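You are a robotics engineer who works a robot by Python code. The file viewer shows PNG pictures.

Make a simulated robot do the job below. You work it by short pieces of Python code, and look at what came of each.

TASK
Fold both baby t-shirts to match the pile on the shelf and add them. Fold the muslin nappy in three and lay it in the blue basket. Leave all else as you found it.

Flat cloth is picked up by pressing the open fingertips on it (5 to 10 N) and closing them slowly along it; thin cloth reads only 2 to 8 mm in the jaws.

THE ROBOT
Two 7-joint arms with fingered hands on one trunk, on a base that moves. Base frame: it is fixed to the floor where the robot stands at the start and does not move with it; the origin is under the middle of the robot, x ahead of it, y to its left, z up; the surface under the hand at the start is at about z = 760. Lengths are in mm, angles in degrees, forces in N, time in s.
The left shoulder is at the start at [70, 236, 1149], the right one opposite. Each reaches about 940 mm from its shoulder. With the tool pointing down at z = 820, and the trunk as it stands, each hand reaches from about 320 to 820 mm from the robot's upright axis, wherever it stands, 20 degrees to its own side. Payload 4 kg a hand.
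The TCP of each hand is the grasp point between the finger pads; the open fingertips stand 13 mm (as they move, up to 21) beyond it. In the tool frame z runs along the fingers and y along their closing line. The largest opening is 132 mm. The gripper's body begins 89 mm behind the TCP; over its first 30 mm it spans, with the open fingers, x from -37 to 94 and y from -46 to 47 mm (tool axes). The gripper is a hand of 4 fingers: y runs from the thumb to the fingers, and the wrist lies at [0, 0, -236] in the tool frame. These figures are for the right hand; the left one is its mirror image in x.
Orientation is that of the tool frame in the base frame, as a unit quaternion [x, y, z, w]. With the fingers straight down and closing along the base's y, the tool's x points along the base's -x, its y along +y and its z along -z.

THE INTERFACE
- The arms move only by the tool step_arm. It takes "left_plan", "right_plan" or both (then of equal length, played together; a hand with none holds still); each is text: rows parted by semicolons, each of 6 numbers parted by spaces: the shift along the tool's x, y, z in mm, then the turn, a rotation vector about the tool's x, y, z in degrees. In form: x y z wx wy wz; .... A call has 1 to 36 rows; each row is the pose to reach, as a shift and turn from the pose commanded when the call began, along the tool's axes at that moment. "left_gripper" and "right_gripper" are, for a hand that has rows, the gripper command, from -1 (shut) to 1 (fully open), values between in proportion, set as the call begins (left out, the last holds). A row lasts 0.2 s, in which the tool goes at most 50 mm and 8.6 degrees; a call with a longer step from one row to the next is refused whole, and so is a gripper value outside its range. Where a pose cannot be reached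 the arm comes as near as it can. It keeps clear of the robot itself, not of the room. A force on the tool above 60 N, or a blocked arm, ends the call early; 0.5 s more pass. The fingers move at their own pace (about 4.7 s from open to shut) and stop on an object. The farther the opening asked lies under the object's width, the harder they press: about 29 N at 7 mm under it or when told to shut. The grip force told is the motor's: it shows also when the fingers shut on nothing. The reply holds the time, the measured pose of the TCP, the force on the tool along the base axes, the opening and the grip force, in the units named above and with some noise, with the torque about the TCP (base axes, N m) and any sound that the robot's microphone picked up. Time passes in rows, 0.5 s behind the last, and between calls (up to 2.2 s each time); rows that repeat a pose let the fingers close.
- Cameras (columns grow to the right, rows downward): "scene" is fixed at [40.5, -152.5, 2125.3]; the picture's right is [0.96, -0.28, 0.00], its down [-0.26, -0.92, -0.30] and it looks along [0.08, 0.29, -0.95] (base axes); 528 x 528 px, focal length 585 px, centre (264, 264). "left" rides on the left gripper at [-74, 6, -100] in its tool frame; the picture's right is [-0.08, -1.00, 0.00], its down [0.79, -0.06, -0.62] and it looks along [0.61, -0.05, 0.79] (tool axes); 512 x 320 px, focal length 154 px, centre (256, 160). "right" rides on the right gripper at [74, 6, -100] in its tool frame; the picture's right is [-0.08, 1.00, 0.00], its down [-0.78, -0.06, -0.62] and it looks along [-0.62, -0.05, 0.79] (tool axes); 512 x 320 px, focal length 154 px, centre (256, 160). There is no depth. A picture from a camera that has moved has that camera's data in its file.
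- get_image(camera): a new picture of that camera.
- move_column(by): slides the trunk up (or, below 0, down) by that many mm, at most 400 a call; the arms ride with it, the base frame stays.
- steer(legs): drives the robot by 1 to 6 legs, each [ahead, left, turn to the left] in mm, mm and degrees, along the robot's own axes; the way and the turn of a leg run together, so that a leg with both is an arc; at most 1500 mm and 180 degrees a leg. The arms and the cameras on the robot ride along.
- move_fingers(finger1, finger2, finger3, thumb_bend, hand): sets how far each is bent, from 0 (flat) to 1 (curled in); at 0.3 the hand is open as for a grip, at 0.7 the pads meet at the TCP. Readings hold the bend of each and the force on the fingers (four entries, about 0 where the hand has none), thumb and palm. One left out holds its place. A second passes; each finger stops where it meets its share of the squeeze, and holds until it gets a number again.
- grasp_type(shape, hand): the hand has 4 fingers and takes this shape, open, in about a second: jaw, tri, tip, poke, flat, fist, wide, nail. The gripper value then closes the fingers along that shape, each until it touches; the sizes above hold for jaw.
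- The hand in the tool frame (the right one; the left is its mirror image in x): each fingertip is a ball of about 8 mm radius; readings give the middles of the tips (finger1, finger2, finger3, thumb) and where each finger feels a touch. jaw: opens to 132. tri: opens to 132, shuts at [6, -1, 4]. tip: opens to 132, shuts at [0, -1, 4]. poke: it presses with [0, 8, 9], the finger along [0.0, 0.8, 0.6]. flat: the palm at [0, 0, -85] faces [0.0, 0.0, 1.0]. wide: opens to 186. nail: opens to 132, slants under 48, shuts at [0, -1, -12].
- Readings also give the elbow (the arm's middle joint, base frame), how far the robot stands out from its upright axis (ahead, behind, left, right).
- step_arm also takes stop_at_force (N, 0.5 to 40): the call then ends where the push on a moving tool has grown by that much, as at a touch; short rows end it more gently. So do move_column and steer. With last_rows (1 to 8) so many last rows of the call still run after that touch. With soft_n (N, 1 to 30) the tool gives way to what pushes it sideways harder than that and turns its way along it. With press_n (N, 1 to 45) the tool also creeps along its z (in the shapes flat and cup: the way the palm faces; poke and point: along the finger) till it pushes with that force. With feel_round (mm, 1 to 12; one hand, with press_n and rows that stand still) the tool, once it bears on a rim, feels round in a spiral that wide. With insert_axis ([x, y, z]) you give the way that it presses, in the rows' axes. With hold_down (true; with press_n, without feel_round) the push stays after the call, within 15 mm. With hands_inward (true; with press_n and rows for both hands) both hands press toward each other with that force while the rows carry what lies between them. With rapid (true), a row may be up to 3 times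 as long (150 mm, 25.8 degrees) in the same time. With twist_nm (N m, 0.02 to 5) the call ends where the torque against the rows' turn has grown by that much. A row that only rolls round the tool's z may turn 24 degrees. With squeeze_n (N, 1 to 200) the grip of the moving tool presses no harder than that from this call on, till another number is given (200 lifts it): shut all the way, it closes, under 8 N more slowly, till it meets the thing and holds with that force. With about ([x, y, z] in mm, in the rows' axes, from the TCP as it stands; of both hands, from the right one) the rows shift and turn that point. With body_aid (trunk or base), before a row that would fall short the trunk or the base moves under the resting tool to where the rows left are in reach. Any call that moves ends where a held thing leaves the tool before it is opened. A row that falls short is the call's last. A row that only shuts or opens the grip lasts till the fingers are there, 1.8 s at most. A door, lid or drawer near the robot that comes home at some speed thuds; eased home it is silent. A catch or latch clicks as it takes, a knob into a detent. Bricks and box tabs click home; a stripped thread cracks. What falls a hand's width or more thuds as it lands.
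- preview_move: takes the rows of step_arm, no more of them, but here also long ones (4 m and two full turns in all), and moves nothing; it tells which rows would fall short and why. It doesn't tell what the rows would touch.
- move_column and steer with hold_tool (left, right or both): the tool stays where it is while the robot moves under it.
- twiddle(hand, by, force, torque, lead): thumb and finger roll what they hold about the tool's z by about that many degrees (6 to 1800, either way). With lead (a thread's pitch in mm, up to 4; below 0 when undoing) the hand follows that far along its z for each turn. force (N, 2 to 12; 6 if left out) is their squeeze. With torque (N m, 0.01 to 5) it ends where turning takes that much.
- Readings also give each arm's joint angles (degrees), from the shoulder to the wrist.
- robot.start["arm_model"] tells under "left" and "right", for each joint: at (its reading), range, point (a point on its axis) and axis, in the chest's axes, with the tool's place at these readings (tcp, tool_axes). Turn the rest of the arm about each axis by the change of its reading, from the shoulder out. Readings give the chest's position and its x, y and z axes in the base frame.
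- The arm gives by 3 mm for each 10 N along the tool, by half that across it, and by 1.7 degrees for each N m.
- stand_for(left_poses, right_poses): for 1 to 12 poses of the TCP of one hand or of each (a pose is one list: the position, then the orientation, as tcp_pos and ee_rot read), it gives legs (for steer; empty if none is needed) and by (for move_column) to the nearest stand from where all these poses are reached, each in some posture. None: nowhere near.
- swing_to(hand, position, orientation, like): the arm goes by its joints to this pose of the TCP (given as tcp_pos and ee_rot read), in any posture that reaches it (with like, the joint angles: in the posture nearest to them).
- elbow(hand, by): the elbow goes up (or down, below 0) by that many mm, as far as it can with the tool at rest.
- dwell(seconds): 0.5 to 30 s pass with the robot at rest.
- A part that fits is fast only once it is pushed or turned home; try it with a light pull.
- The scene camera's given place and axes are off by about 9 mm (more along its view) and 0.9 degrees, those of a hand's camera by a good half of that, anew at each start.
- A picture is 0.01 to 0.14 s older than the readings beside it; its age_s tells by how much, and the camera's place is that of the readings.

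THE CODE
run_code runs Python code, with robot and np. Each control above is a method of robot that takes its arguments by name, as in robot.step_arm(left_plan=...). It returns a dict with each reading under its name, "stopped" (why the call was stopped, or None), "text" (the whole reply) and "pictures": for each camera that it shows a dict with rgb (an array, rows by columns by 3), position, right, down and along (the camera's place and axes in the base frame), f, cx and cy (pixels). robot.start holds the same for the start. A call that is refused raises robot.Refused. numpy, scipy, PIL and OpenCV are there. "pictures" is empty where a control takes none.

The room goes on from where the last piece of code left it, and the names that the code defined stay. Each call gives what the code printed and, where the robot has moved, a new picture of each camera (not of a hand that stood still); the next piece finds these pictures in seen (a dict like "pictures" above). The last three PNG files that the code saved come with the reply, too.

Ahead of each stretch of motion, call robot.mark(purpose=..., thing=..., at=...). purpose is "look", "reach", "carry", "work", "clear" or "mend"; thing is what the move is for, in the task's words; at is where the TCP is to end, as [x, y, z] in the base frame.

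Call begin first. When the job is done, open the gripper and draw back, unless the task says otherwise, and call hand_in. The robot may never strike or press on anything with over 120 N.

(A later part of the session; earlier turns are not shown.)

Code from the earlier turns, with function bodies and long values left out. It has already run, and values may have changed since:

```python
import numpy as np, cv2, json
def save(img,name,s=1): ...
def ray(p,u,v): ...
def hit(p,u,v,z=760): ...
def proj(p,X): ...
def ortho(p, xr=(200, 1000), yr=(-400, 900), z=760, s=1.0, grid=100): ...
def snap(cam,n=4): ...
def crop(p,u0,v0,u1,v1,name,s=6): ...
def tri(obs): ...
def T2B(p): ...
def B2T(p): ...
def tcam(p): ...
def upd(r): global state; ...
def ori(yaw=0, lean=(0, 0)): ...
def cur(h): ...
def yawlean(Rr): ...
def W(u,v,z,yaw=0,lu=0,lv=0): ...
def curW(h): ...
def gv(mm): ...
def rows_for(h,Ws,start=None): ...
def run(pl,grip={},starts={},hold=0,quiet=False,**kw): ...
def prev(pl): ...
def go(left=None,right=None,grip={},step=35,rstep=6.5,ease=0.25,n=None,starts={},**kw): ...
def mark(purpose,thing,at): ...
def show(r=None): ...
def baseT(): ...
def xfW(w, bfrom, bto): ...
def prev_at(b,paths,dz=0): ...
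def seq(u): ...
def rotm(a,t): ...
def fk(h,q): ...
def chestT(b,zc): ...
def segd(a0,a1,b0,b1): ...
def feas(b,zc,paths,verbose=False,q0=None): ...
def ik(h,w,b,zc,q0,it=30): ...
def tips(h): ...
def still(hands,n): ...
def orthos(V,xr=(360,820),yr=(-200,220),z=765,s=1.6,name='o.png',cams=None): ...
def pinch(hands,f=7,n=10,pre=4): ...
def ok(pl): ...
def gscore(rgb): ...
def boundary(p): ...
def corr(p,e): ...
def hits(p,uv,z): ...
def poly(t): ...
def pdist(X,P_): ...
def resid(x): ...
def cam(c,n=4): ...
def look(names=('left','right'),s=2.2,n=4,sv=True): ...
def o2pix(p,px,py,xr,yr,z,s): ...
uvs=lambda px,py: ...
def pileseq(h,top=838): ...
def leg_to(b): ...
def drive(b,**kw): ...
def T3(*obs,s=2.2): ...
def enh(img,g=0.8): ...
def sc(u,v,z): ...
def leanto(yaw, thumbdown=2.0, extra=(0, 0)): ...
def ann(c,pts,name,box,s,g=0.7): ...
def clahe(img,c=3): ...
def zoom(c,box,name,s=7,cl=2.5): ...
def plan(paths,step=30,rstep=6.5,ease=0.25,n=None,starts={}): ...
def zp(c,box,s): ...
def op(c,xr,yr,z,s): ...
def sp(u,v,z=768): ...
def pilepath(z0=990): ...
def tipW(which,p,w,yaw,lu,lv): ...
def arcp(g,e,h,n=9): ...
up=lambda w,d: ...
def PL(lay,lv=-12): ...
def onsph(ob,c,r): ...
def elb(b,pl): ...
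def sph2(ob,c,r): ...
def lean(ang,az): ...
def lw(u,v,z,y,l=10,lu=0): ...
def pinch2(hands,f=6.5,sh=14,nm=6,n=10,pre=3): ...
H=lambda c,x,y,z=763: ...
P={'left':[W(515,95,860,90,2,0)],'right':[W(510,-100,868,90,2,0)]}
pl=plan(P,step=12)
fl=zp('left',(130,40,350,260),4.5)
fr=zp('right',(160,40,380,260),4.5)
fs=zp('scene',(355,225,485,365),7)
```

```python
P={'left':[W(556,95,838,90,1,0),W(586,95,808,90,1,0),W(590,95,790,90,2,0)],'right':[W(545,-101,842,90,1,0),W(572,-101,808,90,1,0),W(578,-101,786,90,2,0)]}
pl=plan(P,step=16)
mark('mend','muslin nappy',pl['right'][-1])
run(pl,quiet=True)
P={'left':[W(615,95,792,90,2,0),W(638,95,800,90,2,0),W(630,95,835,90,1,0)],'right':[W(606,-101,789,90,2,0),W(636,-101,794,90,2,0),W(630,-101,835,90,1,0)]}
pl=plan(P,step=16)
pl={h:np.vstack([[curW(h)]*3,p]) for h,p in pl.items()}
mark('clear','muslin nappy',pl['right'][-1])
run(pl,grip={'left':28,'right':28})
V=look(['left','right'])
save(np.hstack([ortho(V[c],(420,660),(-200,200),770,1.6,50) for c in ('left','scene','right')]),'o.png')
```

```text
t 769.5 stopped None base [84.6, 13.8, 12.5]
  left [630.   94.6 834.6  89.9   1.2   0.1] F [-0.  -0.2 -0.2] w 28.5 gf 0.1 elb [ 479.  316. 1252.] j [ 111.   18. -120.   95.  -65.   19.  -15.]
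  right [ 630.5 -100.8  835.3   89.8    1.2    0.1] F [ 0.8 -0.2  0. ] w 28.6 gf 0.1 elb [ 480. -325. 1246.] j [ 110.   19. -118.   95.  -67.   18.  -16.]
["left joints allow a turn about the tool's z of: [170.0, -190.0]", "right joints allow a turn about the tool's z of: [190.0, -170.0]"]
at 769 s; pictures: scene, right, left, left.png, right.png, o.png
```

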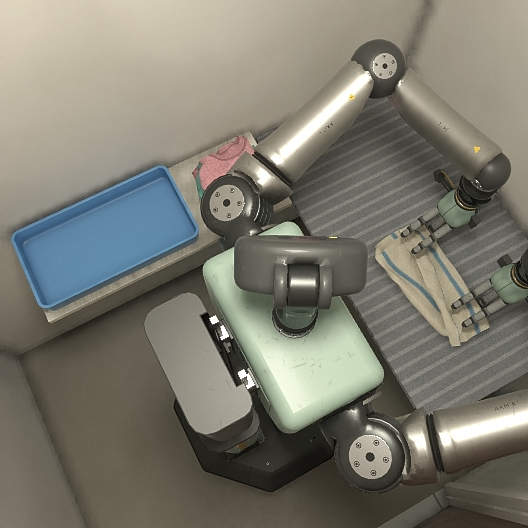

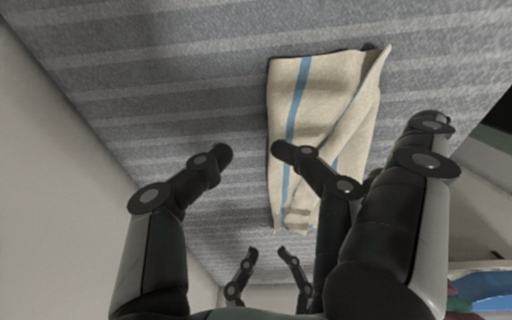

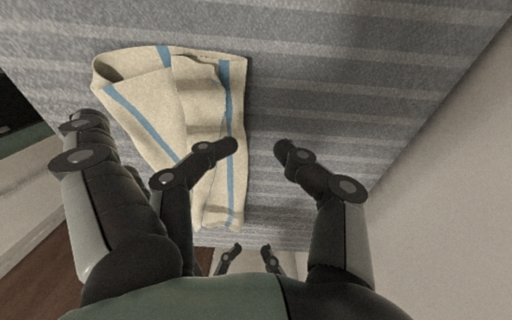

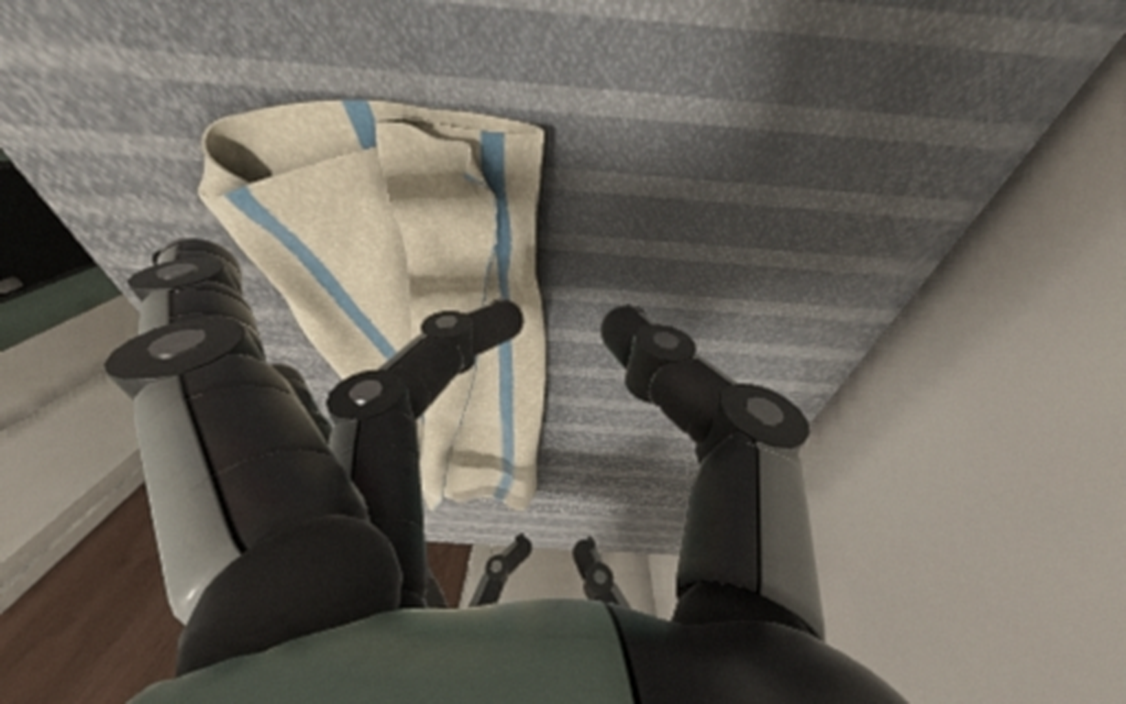

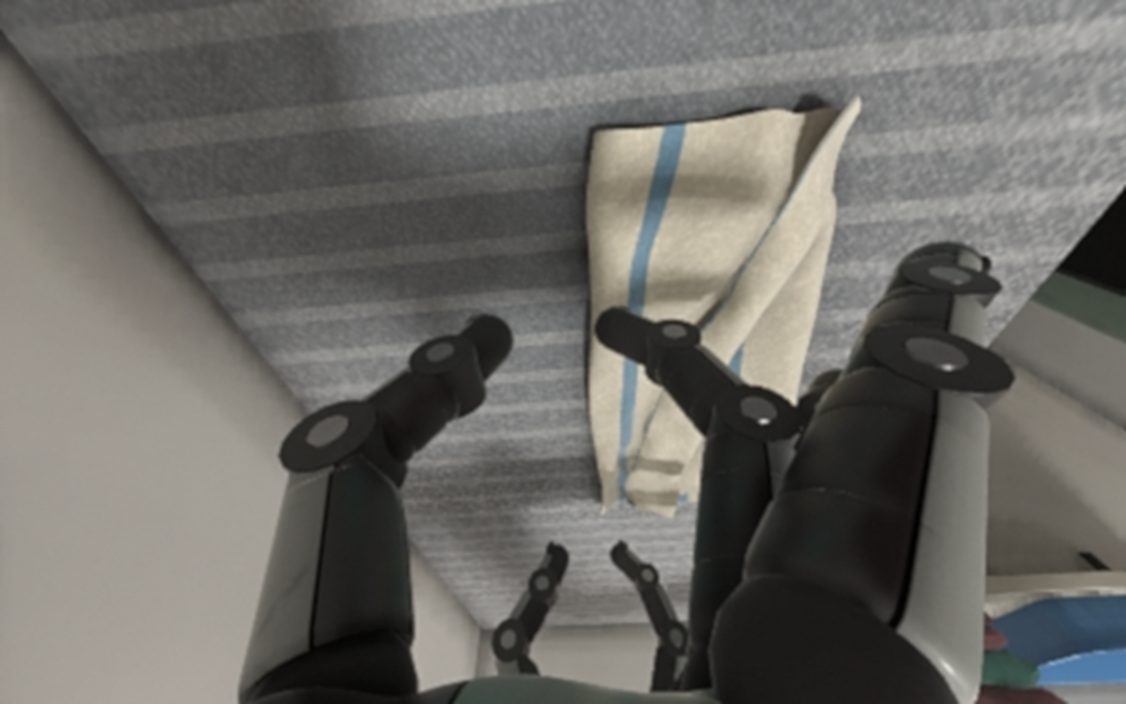

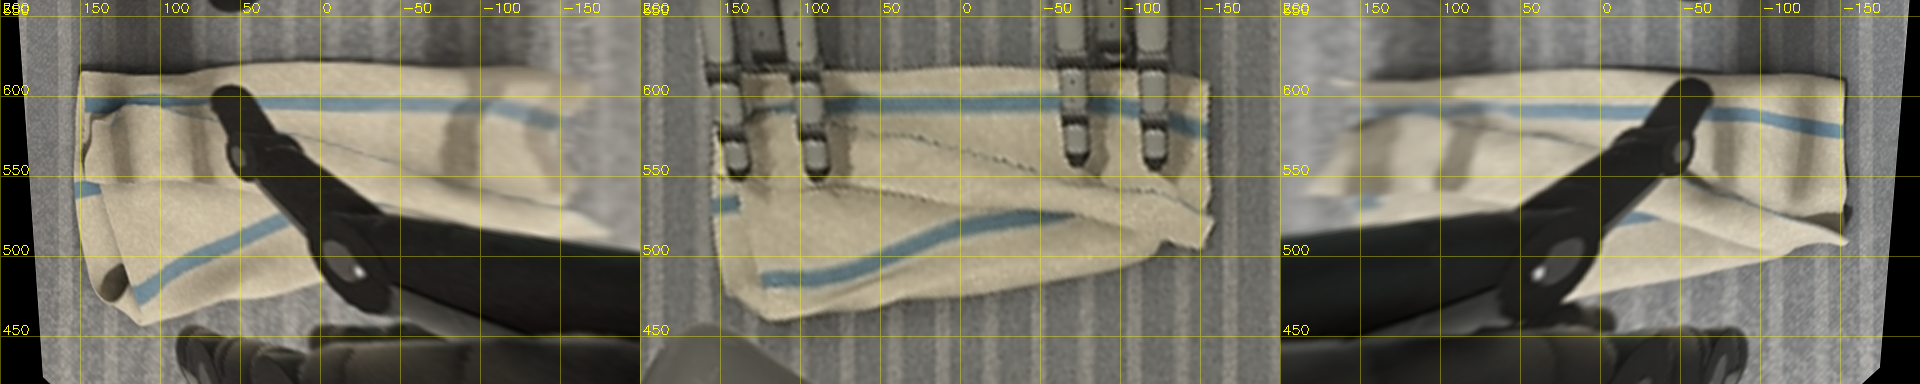

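```python
V=look(sv=False,n=10)
zoom('left',(130,35,270,245),'l.png',5.5,2.5); zoom('right',(255,30,405,245),'r.png',5.5,2.5); zoom('scene',(370,215,500,355),'s.png',8,2.5)
```

```text
at 769 s; pictures: l.png, r.png, s.png
```

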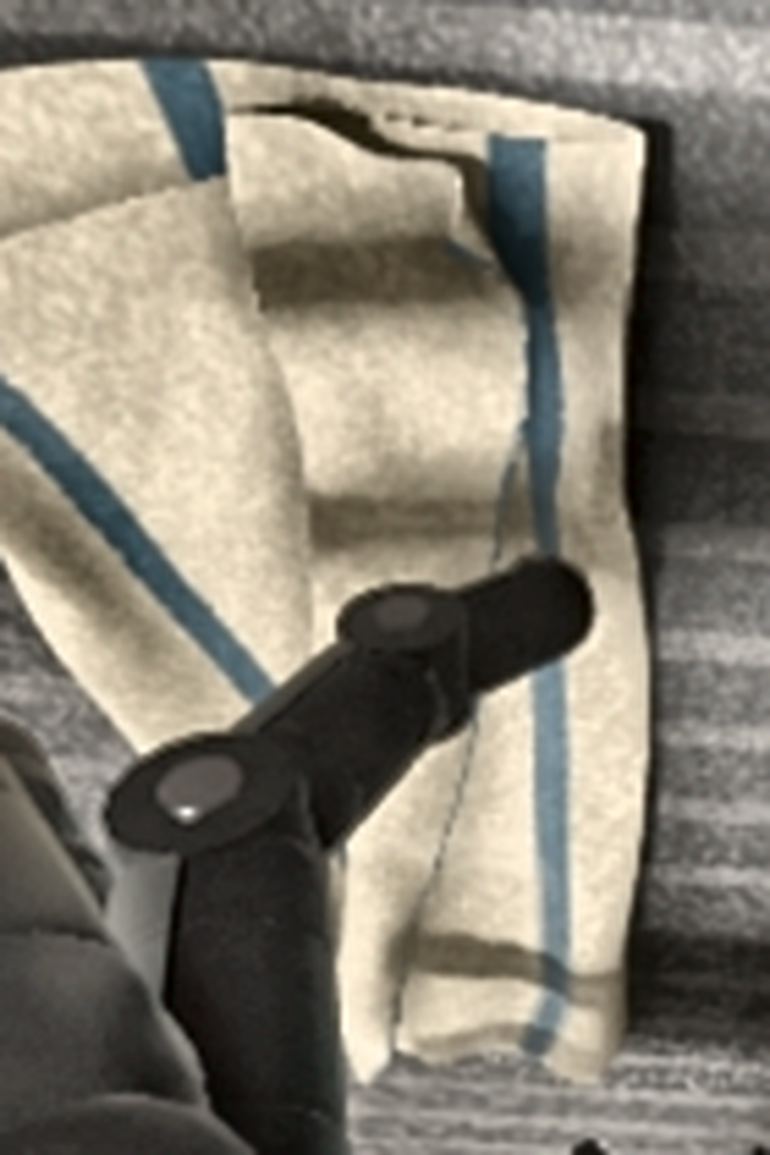

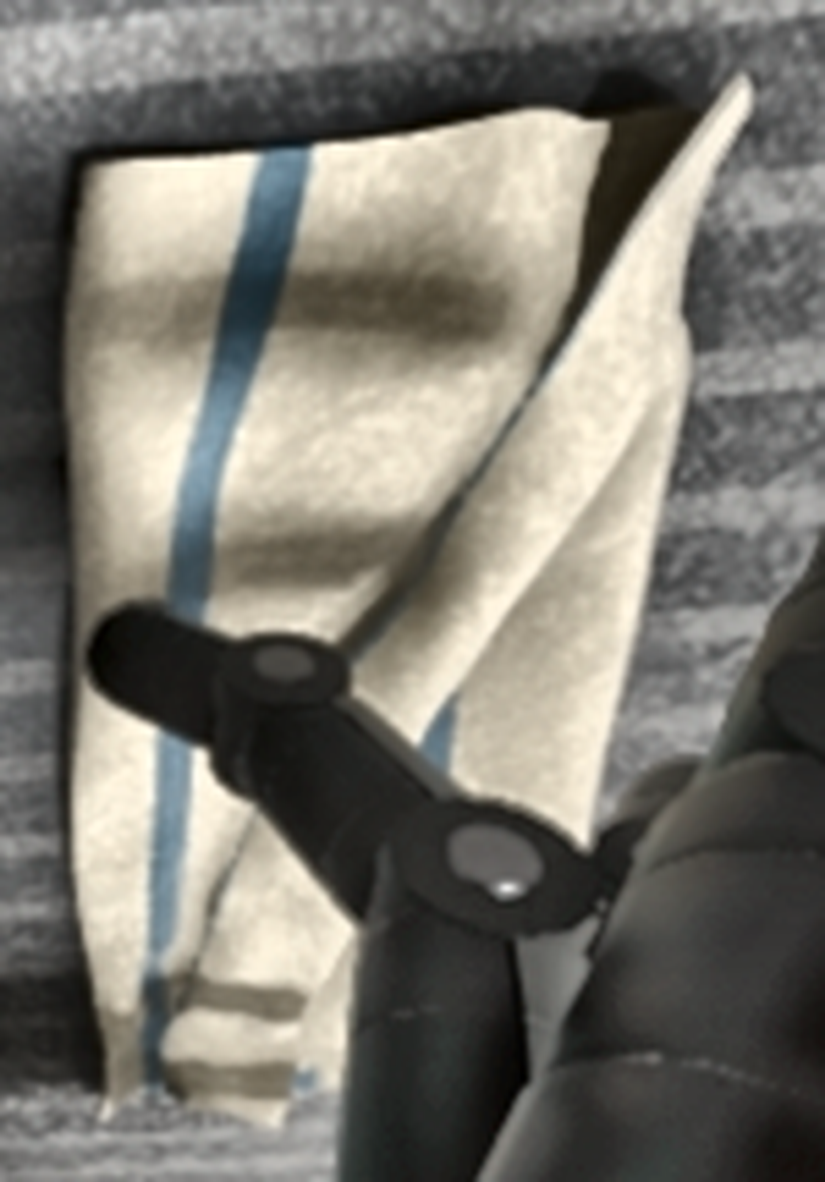

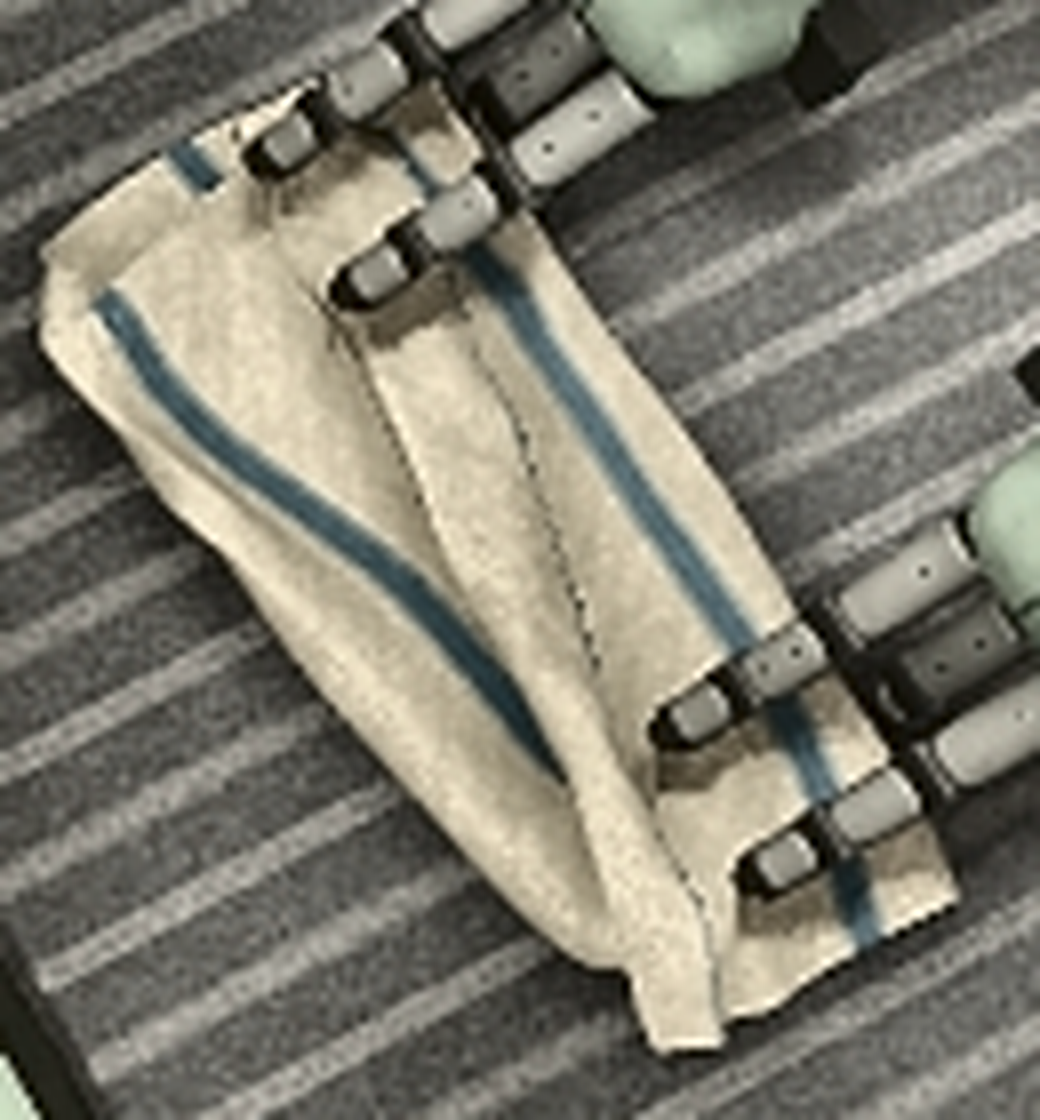

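```python
fl=zp('left',(130,35,270,245),5.5); fr=zp('right',(255,30,405,245),5.5); fs=zp('scene',(370,215,500,355),8)
print('C',tri([fr(742,72),fs(722,1043)]),tri([fr(742,72),fl(385,1080)]))
print('crease end',tri([fr(752,105),fs(652,1050)]))
for a,c in [((625,230),(718,980)),((560,340),(708,905)),((470,490),(655,820)),((400,590),(620,730))]: print('edge',tri([fr(*a),fs(*c)]))
print('nose end',tri([fr(82,168),fs(958,900)]),'s3 end',tri([fr(288,148),fs(866,942)]),'near end',tri([fr(690,350),fs(590,968)]))
print('D',[hit(*fl(460,172),z).round() for z in (772,780,788)],[hit(*fl(525,320),z).round() for z in (772,780)])
```

```text
C (array([ 518.2, -157.8,  782.2]), [0.5, 0.5]) (array([ 524.8, -157.4,  782.5]), [5.2, 5.2])
crease end (array([ 504.4, -151. ,  767.8]), [0.5, 0.5])
edge (array([ 527.6, -140.6,  783. ]), [1.9, 1.9])
edge (array([ 535.2, -123.5,  786.9]), [0.8, 0.8])
edge (array([538.6, -94.7, 779.1]), [0.8, 0.8])
edge (array([545.5, -68.3, 773.8]), [2.7, 2.7])
nose end (array([ 609.2, -153.9,  768.5]), [1.8, 1.8]) s3 end (array([ 577.1, -152.8,  769.9]), [0.6, 0.6]) near end (array([ 501.2, -118.8,  772.2]), [3.1, 3.1])
D [array([585., 142., 772.]), array([587., 143., 780.]), array([589., 144., 788.])] [array([595., 119., 772.]), array([596., 121., 780.])]
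at 769 s; pictures: none, as the robot has not moved
```

```python
gL=W(572,133,786,90,8,0); gR=W(510,-143,782.5,90,2,0)
pl=plan({'left':[W(585,128,820,90,6,0),gL],'right':[W(525,-138,822,90,2,0),gR]},step=20)
if ok(pl):
    mark('mend','muslin nappy',gR)
    run(pl,grip={'left':44,'right':44})
    V=look(sv=False); print(tips('left'),tips('right'))
    zoom('left',(180,90,330,210),'l.png',7,2); zoom('right',(180,90,330,210),'r.png',7,2)
```

```text
t 772.2 stopped None base [84.6, 13.7, 12.5]
  left [571.8 133.2 786.5  90.1   8.2  -0.1] F [ 0.  -0.4  0.3] w 43.5 gf 0.0 elb [ 475.  350. 1227.] j [ 107.   24. -124.  102.  -63.   18.  -15.]
  right [ 510.3 -144.   781.5   90.3    1.7   -0.1] F [ 0.7 -0.2  0.3] w 43.2 gf 0.1 elb [ 461. -394. 1218.] j [ 106.   31. -120.  121.  -64.    3.   -4.]
["left joints allow a turn about the tool's z of: [160.0, -190.0]", "right joints allow a turn about the tool's z of: [180.0, -170.0]"]
[[472.5 156.3 813.7]
 [541.7 133.5 785.5]
 [472.5 110.3 813.1]
 [602.3 133.6 778.4]] [[ 408.1 -167.7  797.2]
 [ 480.5 -143.8  777.6]
 [ 412.  -121.3  793.6]
 [ 541.5 -143.9  776.4]]
at 772 s; pictures: scene, right, left, l.png, r.png
```

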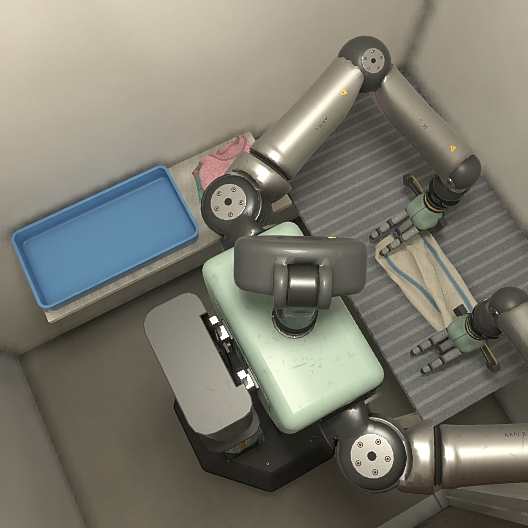

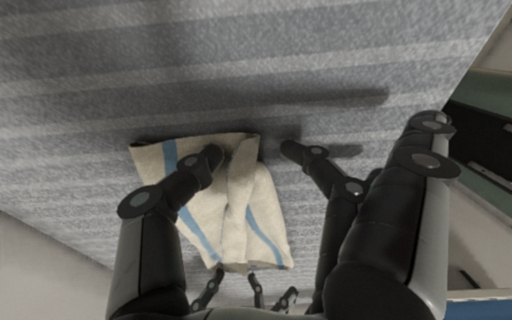

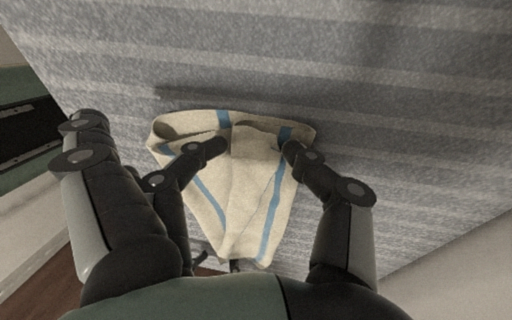

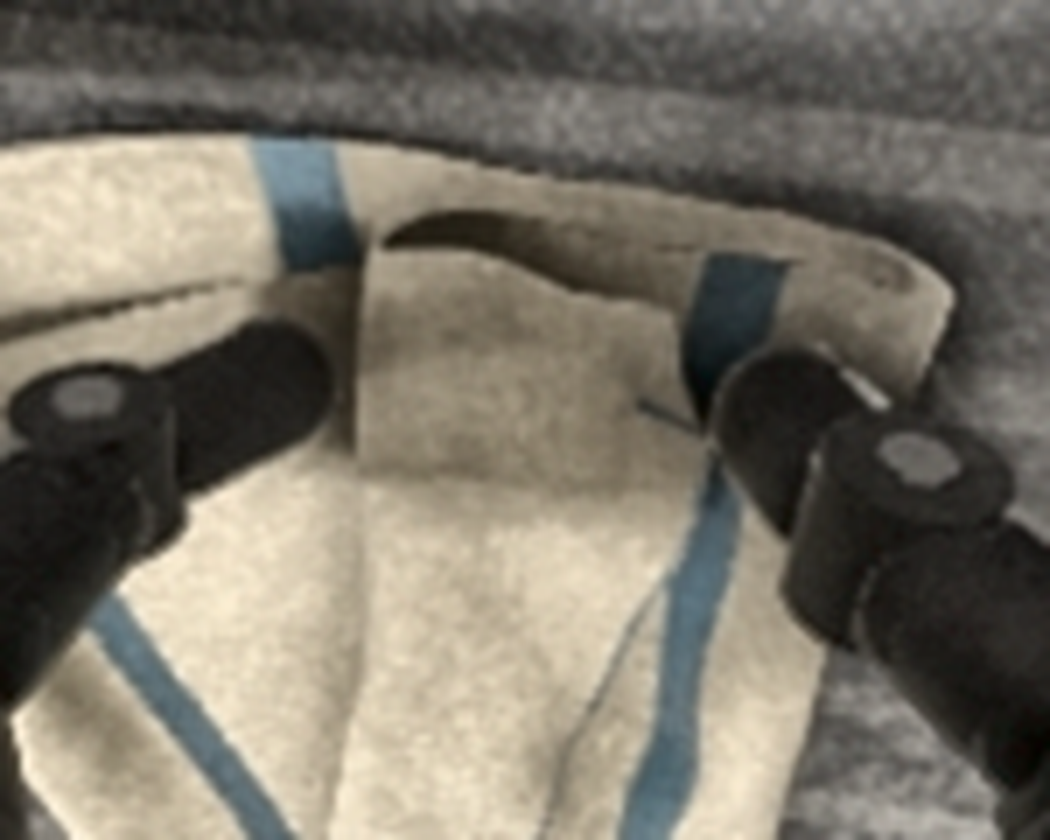

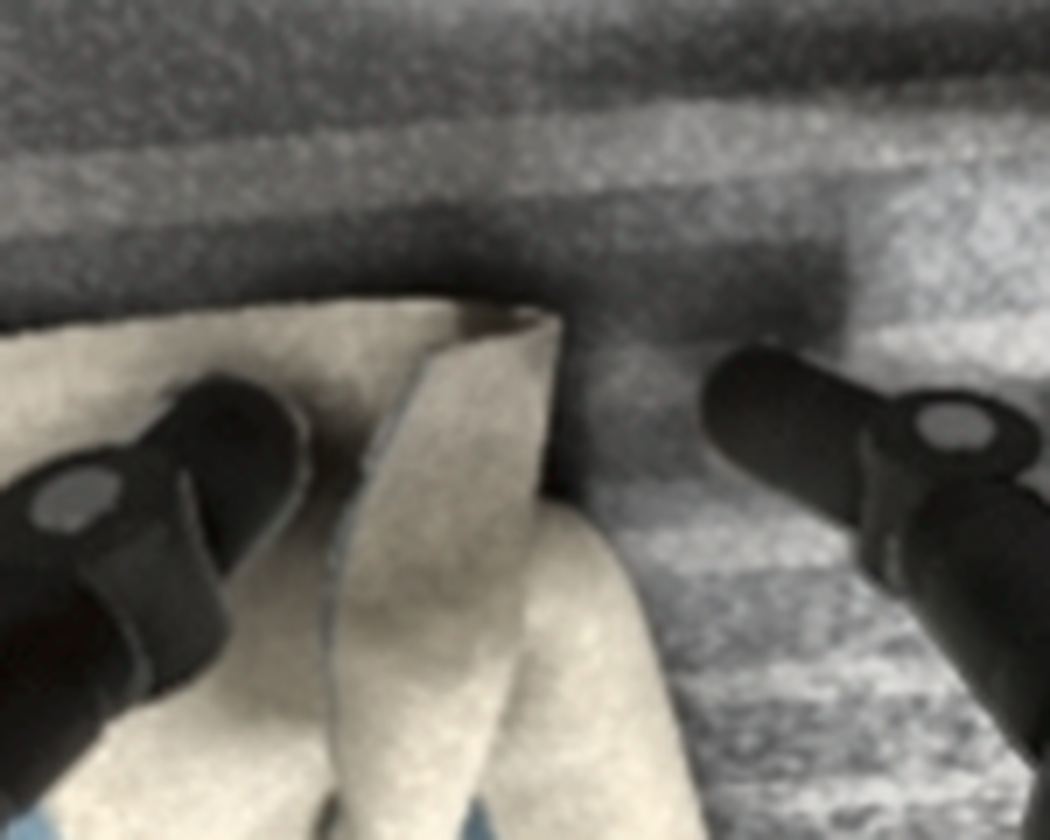

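```python
eL=W(558,130,783,90,6,0); eR=W(509,-139,781.5,90,2,0)
pl=plan({'left':[eL],'right':[eR]},n=7,ease=0.05)
pl={h:np.vstack([p,[p[-1]]*4]) for h,p in pl.items()}
mark('mend','muslin nappy',eR)
r=upd(robot.step_arm(left_plan=rows_for('left',pl['left']),right_plan=rows_for('right',pl['right']),left_gripper=-1,right_gripper=-1)); show(r)
V=look(sv=False); print(tips('left'),tips('right'))
zoom('left',(180,90,330,210),'l.png',7,2); zoom('right',(180,90,330,210),'r.png',7,2)
```

```text
t 774.9 stopped None base [84.6, 13.7, 12.5]
  left [558.2 129.9 783.2  90.1   5.9   0.4] F [ 0.1 -1.1  1.3] w 0.0 gf 28.6 elb [ 472.  360. 1226.] j [ 107.   26. -123.  107.  -62.   13.  -12.]
  right [ 508.5 -138.5  782.2   89.8    2.2    0. ] F [9.6 3.1 1.3] w 0.0 gf 28.8 elb [ 463. -387. 1223.] j [ 107.   30. -121.  120.  -64.    4.   -3.]
["left joints allow a turn about the tool's z of: [170.0, -190.0]", "right joints allow a turn about the tool's z of: [180.0, -170.0]"]
[[465.3 152.4 799.2]
 [552.8 129.8 777.5]
 [465.4 106.2 799.2]
 [563.1 129.6 779.7]] [[ 414.2 -161.3  790.3]
 [ 504.7 -139.6  776.2]
 [ 413.9 -115.7  790.3]
 [ 515.3 -138.7  778.3]]
at 775 s; pictures: scene, right, left, l.png, r.png
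```

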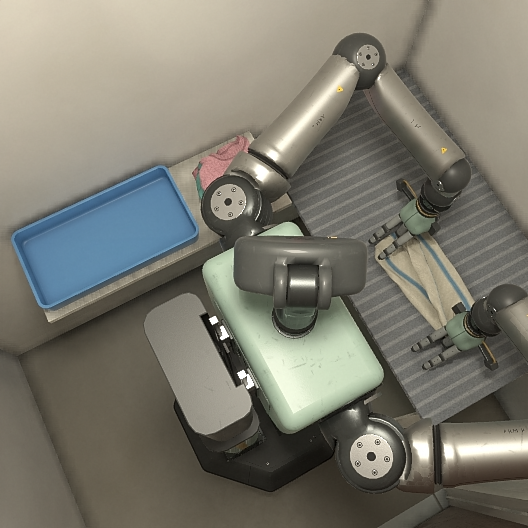

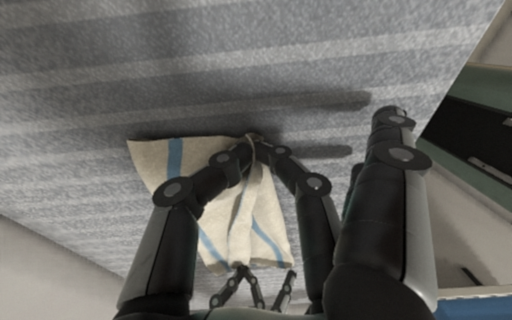

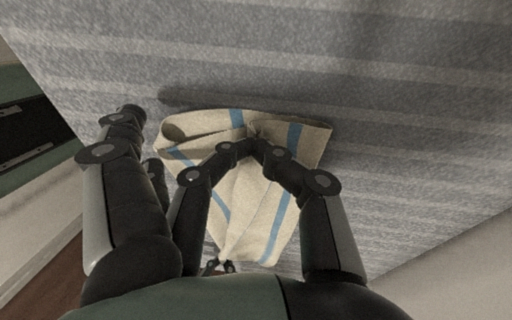

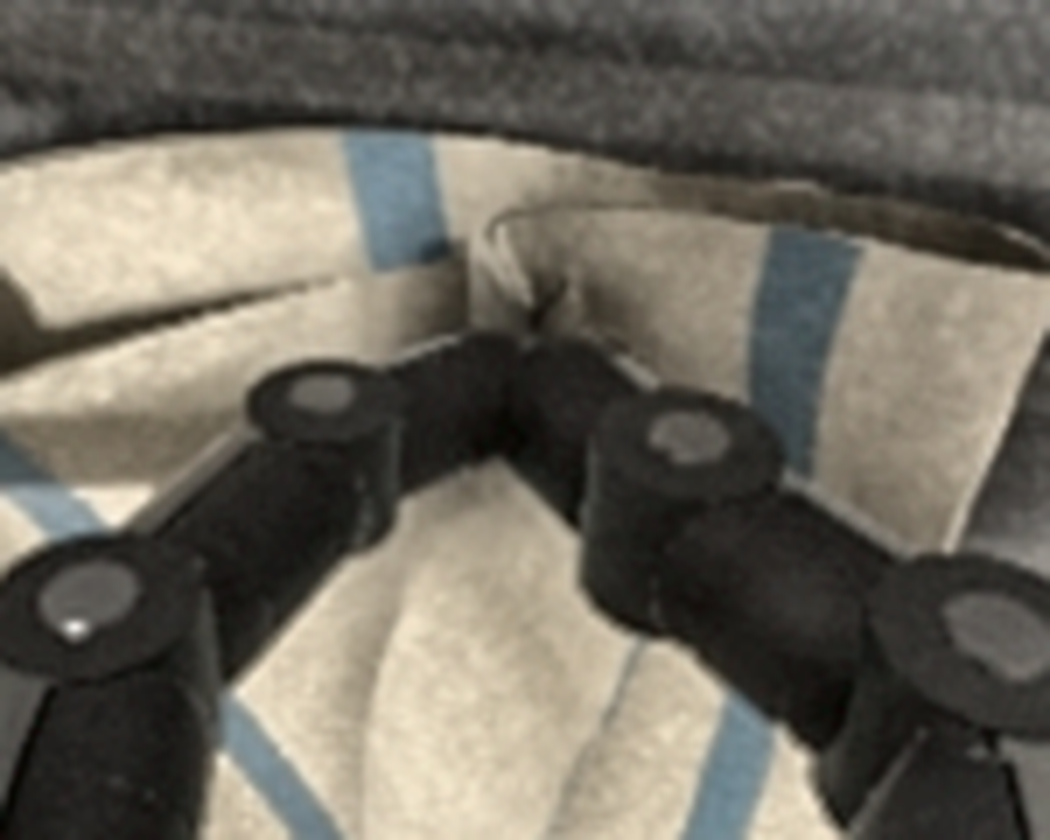

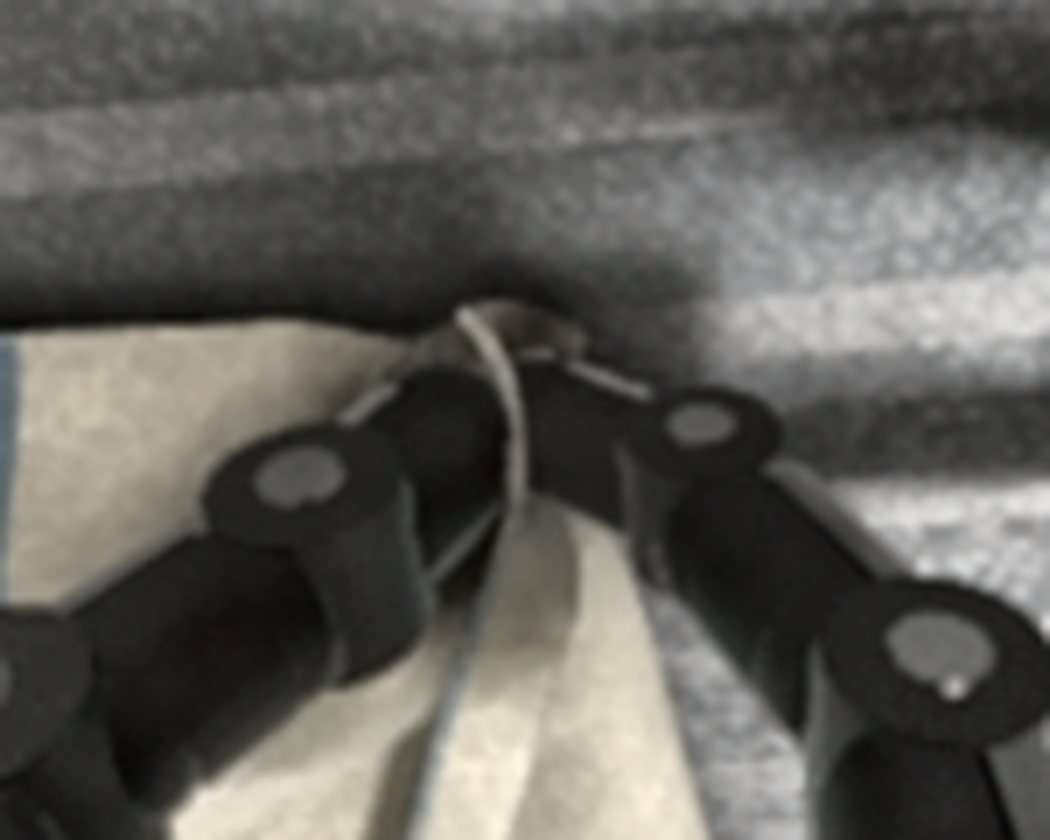

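```python
P={'left':[W(556,130,812,90,4,0)],'right':[W(514,-138,812,90,2,0)]}
pl=plan(P,n=5)
mark('mend','muslin nappy',pl['right'][-1])
run(pl)
V=look(sv=False); print(tips('left'),tips('right'))
zoom('left',(150,70,350,260),'l.png',5,2); zoom('right',(160,70,360,260),'r.png',5,2)
```

```text
t 776.9 stopped None base [84.6, 13.8, 12.5]
  left [556.1 129.5 811.8  90.1   3.9  -0.1] F [-0.1 -0.6  0.5] w 0.0 gf 14.4 elb [ 464.  366. 1244.] j [ 110.   27. -121.  110.  -64.   13.   -9.]
  right [ 514.2 -137.7  812.3   89.8    2.2    0. ] F [ 0.4 -0.2  0. ] w 0.0 gf 29.0 elb [ 457. -389. 1240.] j [ 110.   31. -119.  121.  -66.    8.   -3.]
["left joints allow a turn about the tool's z of: [170.0, -180.0]", "right joints allow a turn about the tool's z of: [170.0, -170.0]"]
[[473.6 152.3 814.7]
 [549.2 129.4 804.8]
 [474.8 106.2 815. ]
 [561.8 128.9 808.2]] [[ 426.7 -159.7  815.7]
 [ 510.4 -138.8  806.3]
 [ 436.8 -114.7  811.5]
 [ 521.  -137.9  808.4]]
at 777 s; pictures: scene, right, left, l.png, r.png
```

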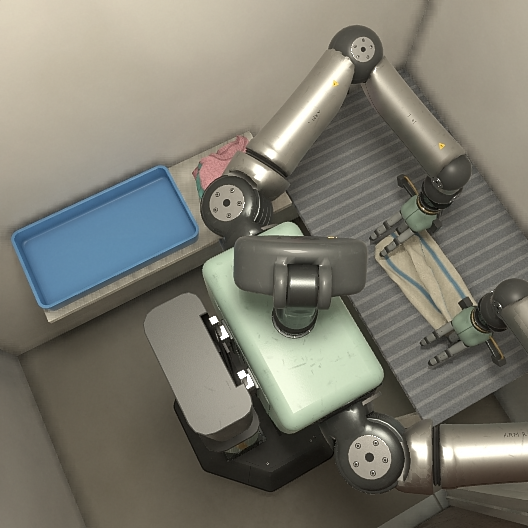

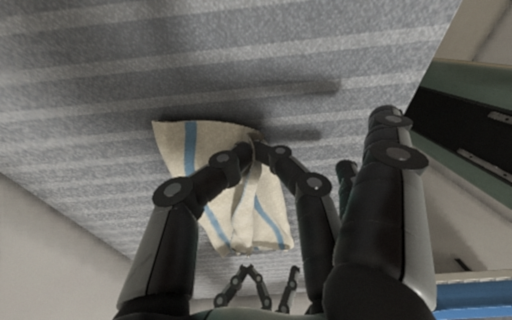

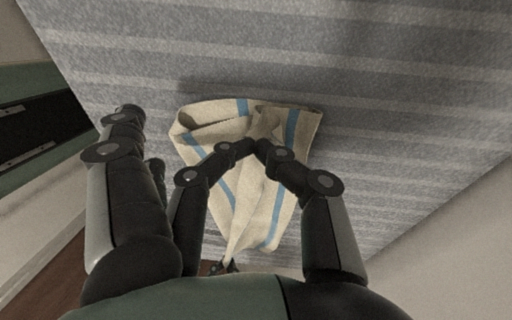

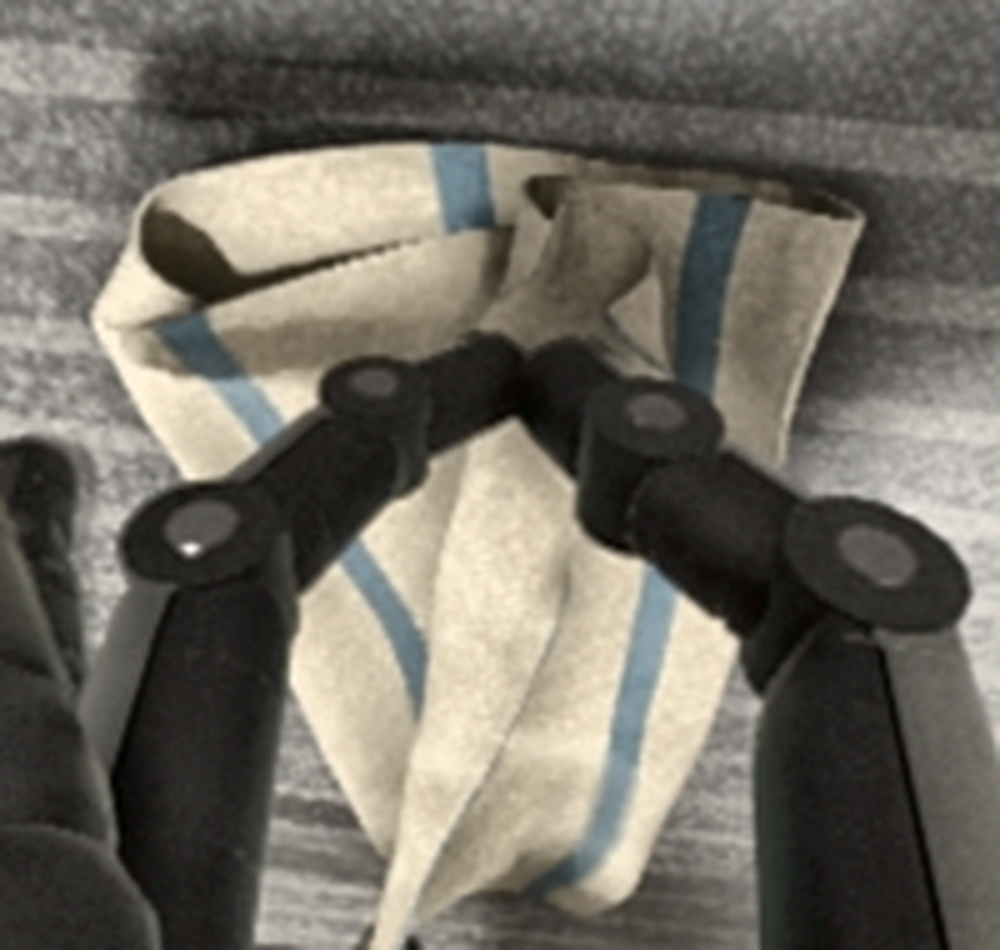

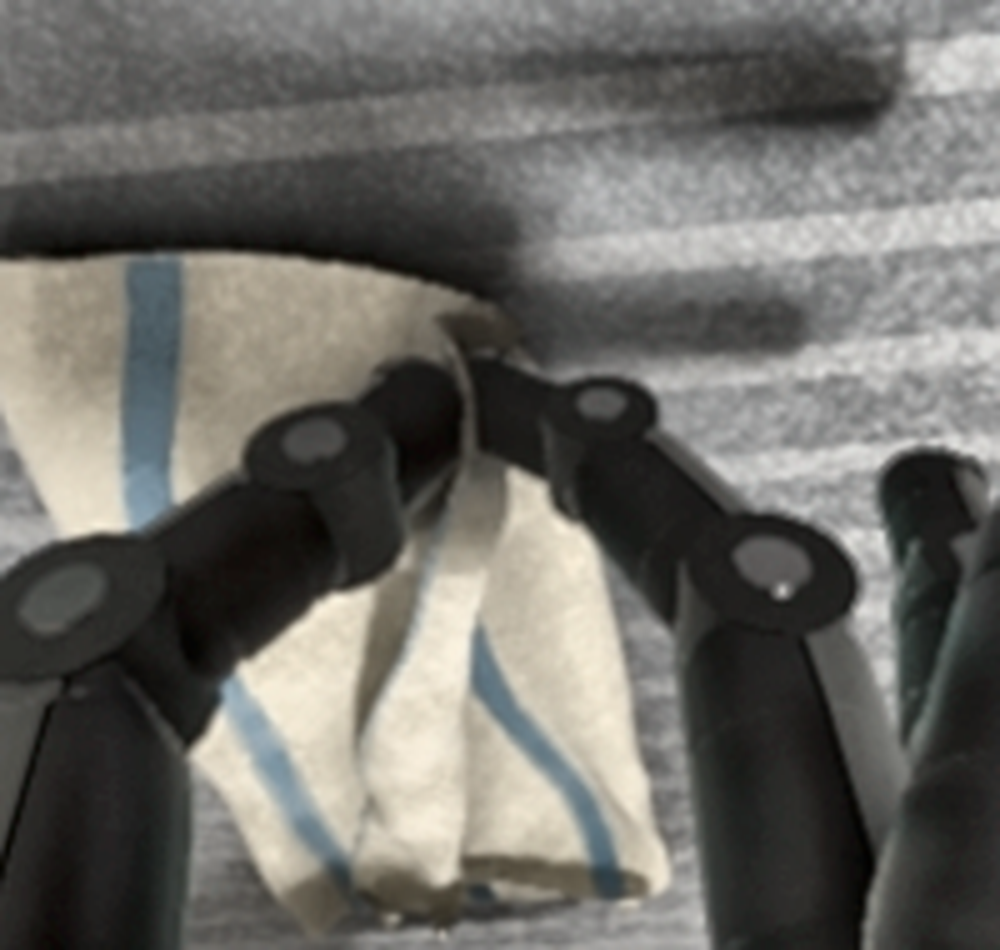

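```python
P={'left':[W(560,125,832,90,4,0)],'right':[W(517,-140,866,90,2,0)]}
pl=plan(P,step=14)
mark('mend','muslin nappy',pl['right'][-1])
run(pl,grip={'left':36})
V=look(sv=False,n=8)
zoom('left',(150,60,350,280),'l.png',5,2); zoom('right',(160,60,360,280),'r.png',5,2); zoom('scene',(370,215,500,355),'s.png',8,2.5)
```

```text
t 778.6 stopped None base [84.6, 13.8, 12.5]
  left [559.6 125.3 831.8  90.    3.9  -0.1] F [-0.4 -0.4  0.2] w 37.1 gf 0.1 elb [ 461.  365. 1254.] j [ 112.   26. -120.  110.  -66.   16.   -9.]
  right [ 516.6 -140.2  865.4   90.1    1.9    0.2] F [ 0.4  0.  -0.2] w 0.0 gf 28.7 elb [ 442. -398. 1269.] j [ 116.   32. -115.  123.  -70.   14.   -2.]
["left joints allow a turn about the tool's z of: [170.0, -180.0]", "right joints allow a turn about the tool's z of: [170.0, -170.0]"]
at 779 s; pictures: scene, right, left, l.png, r.png, s.png
```

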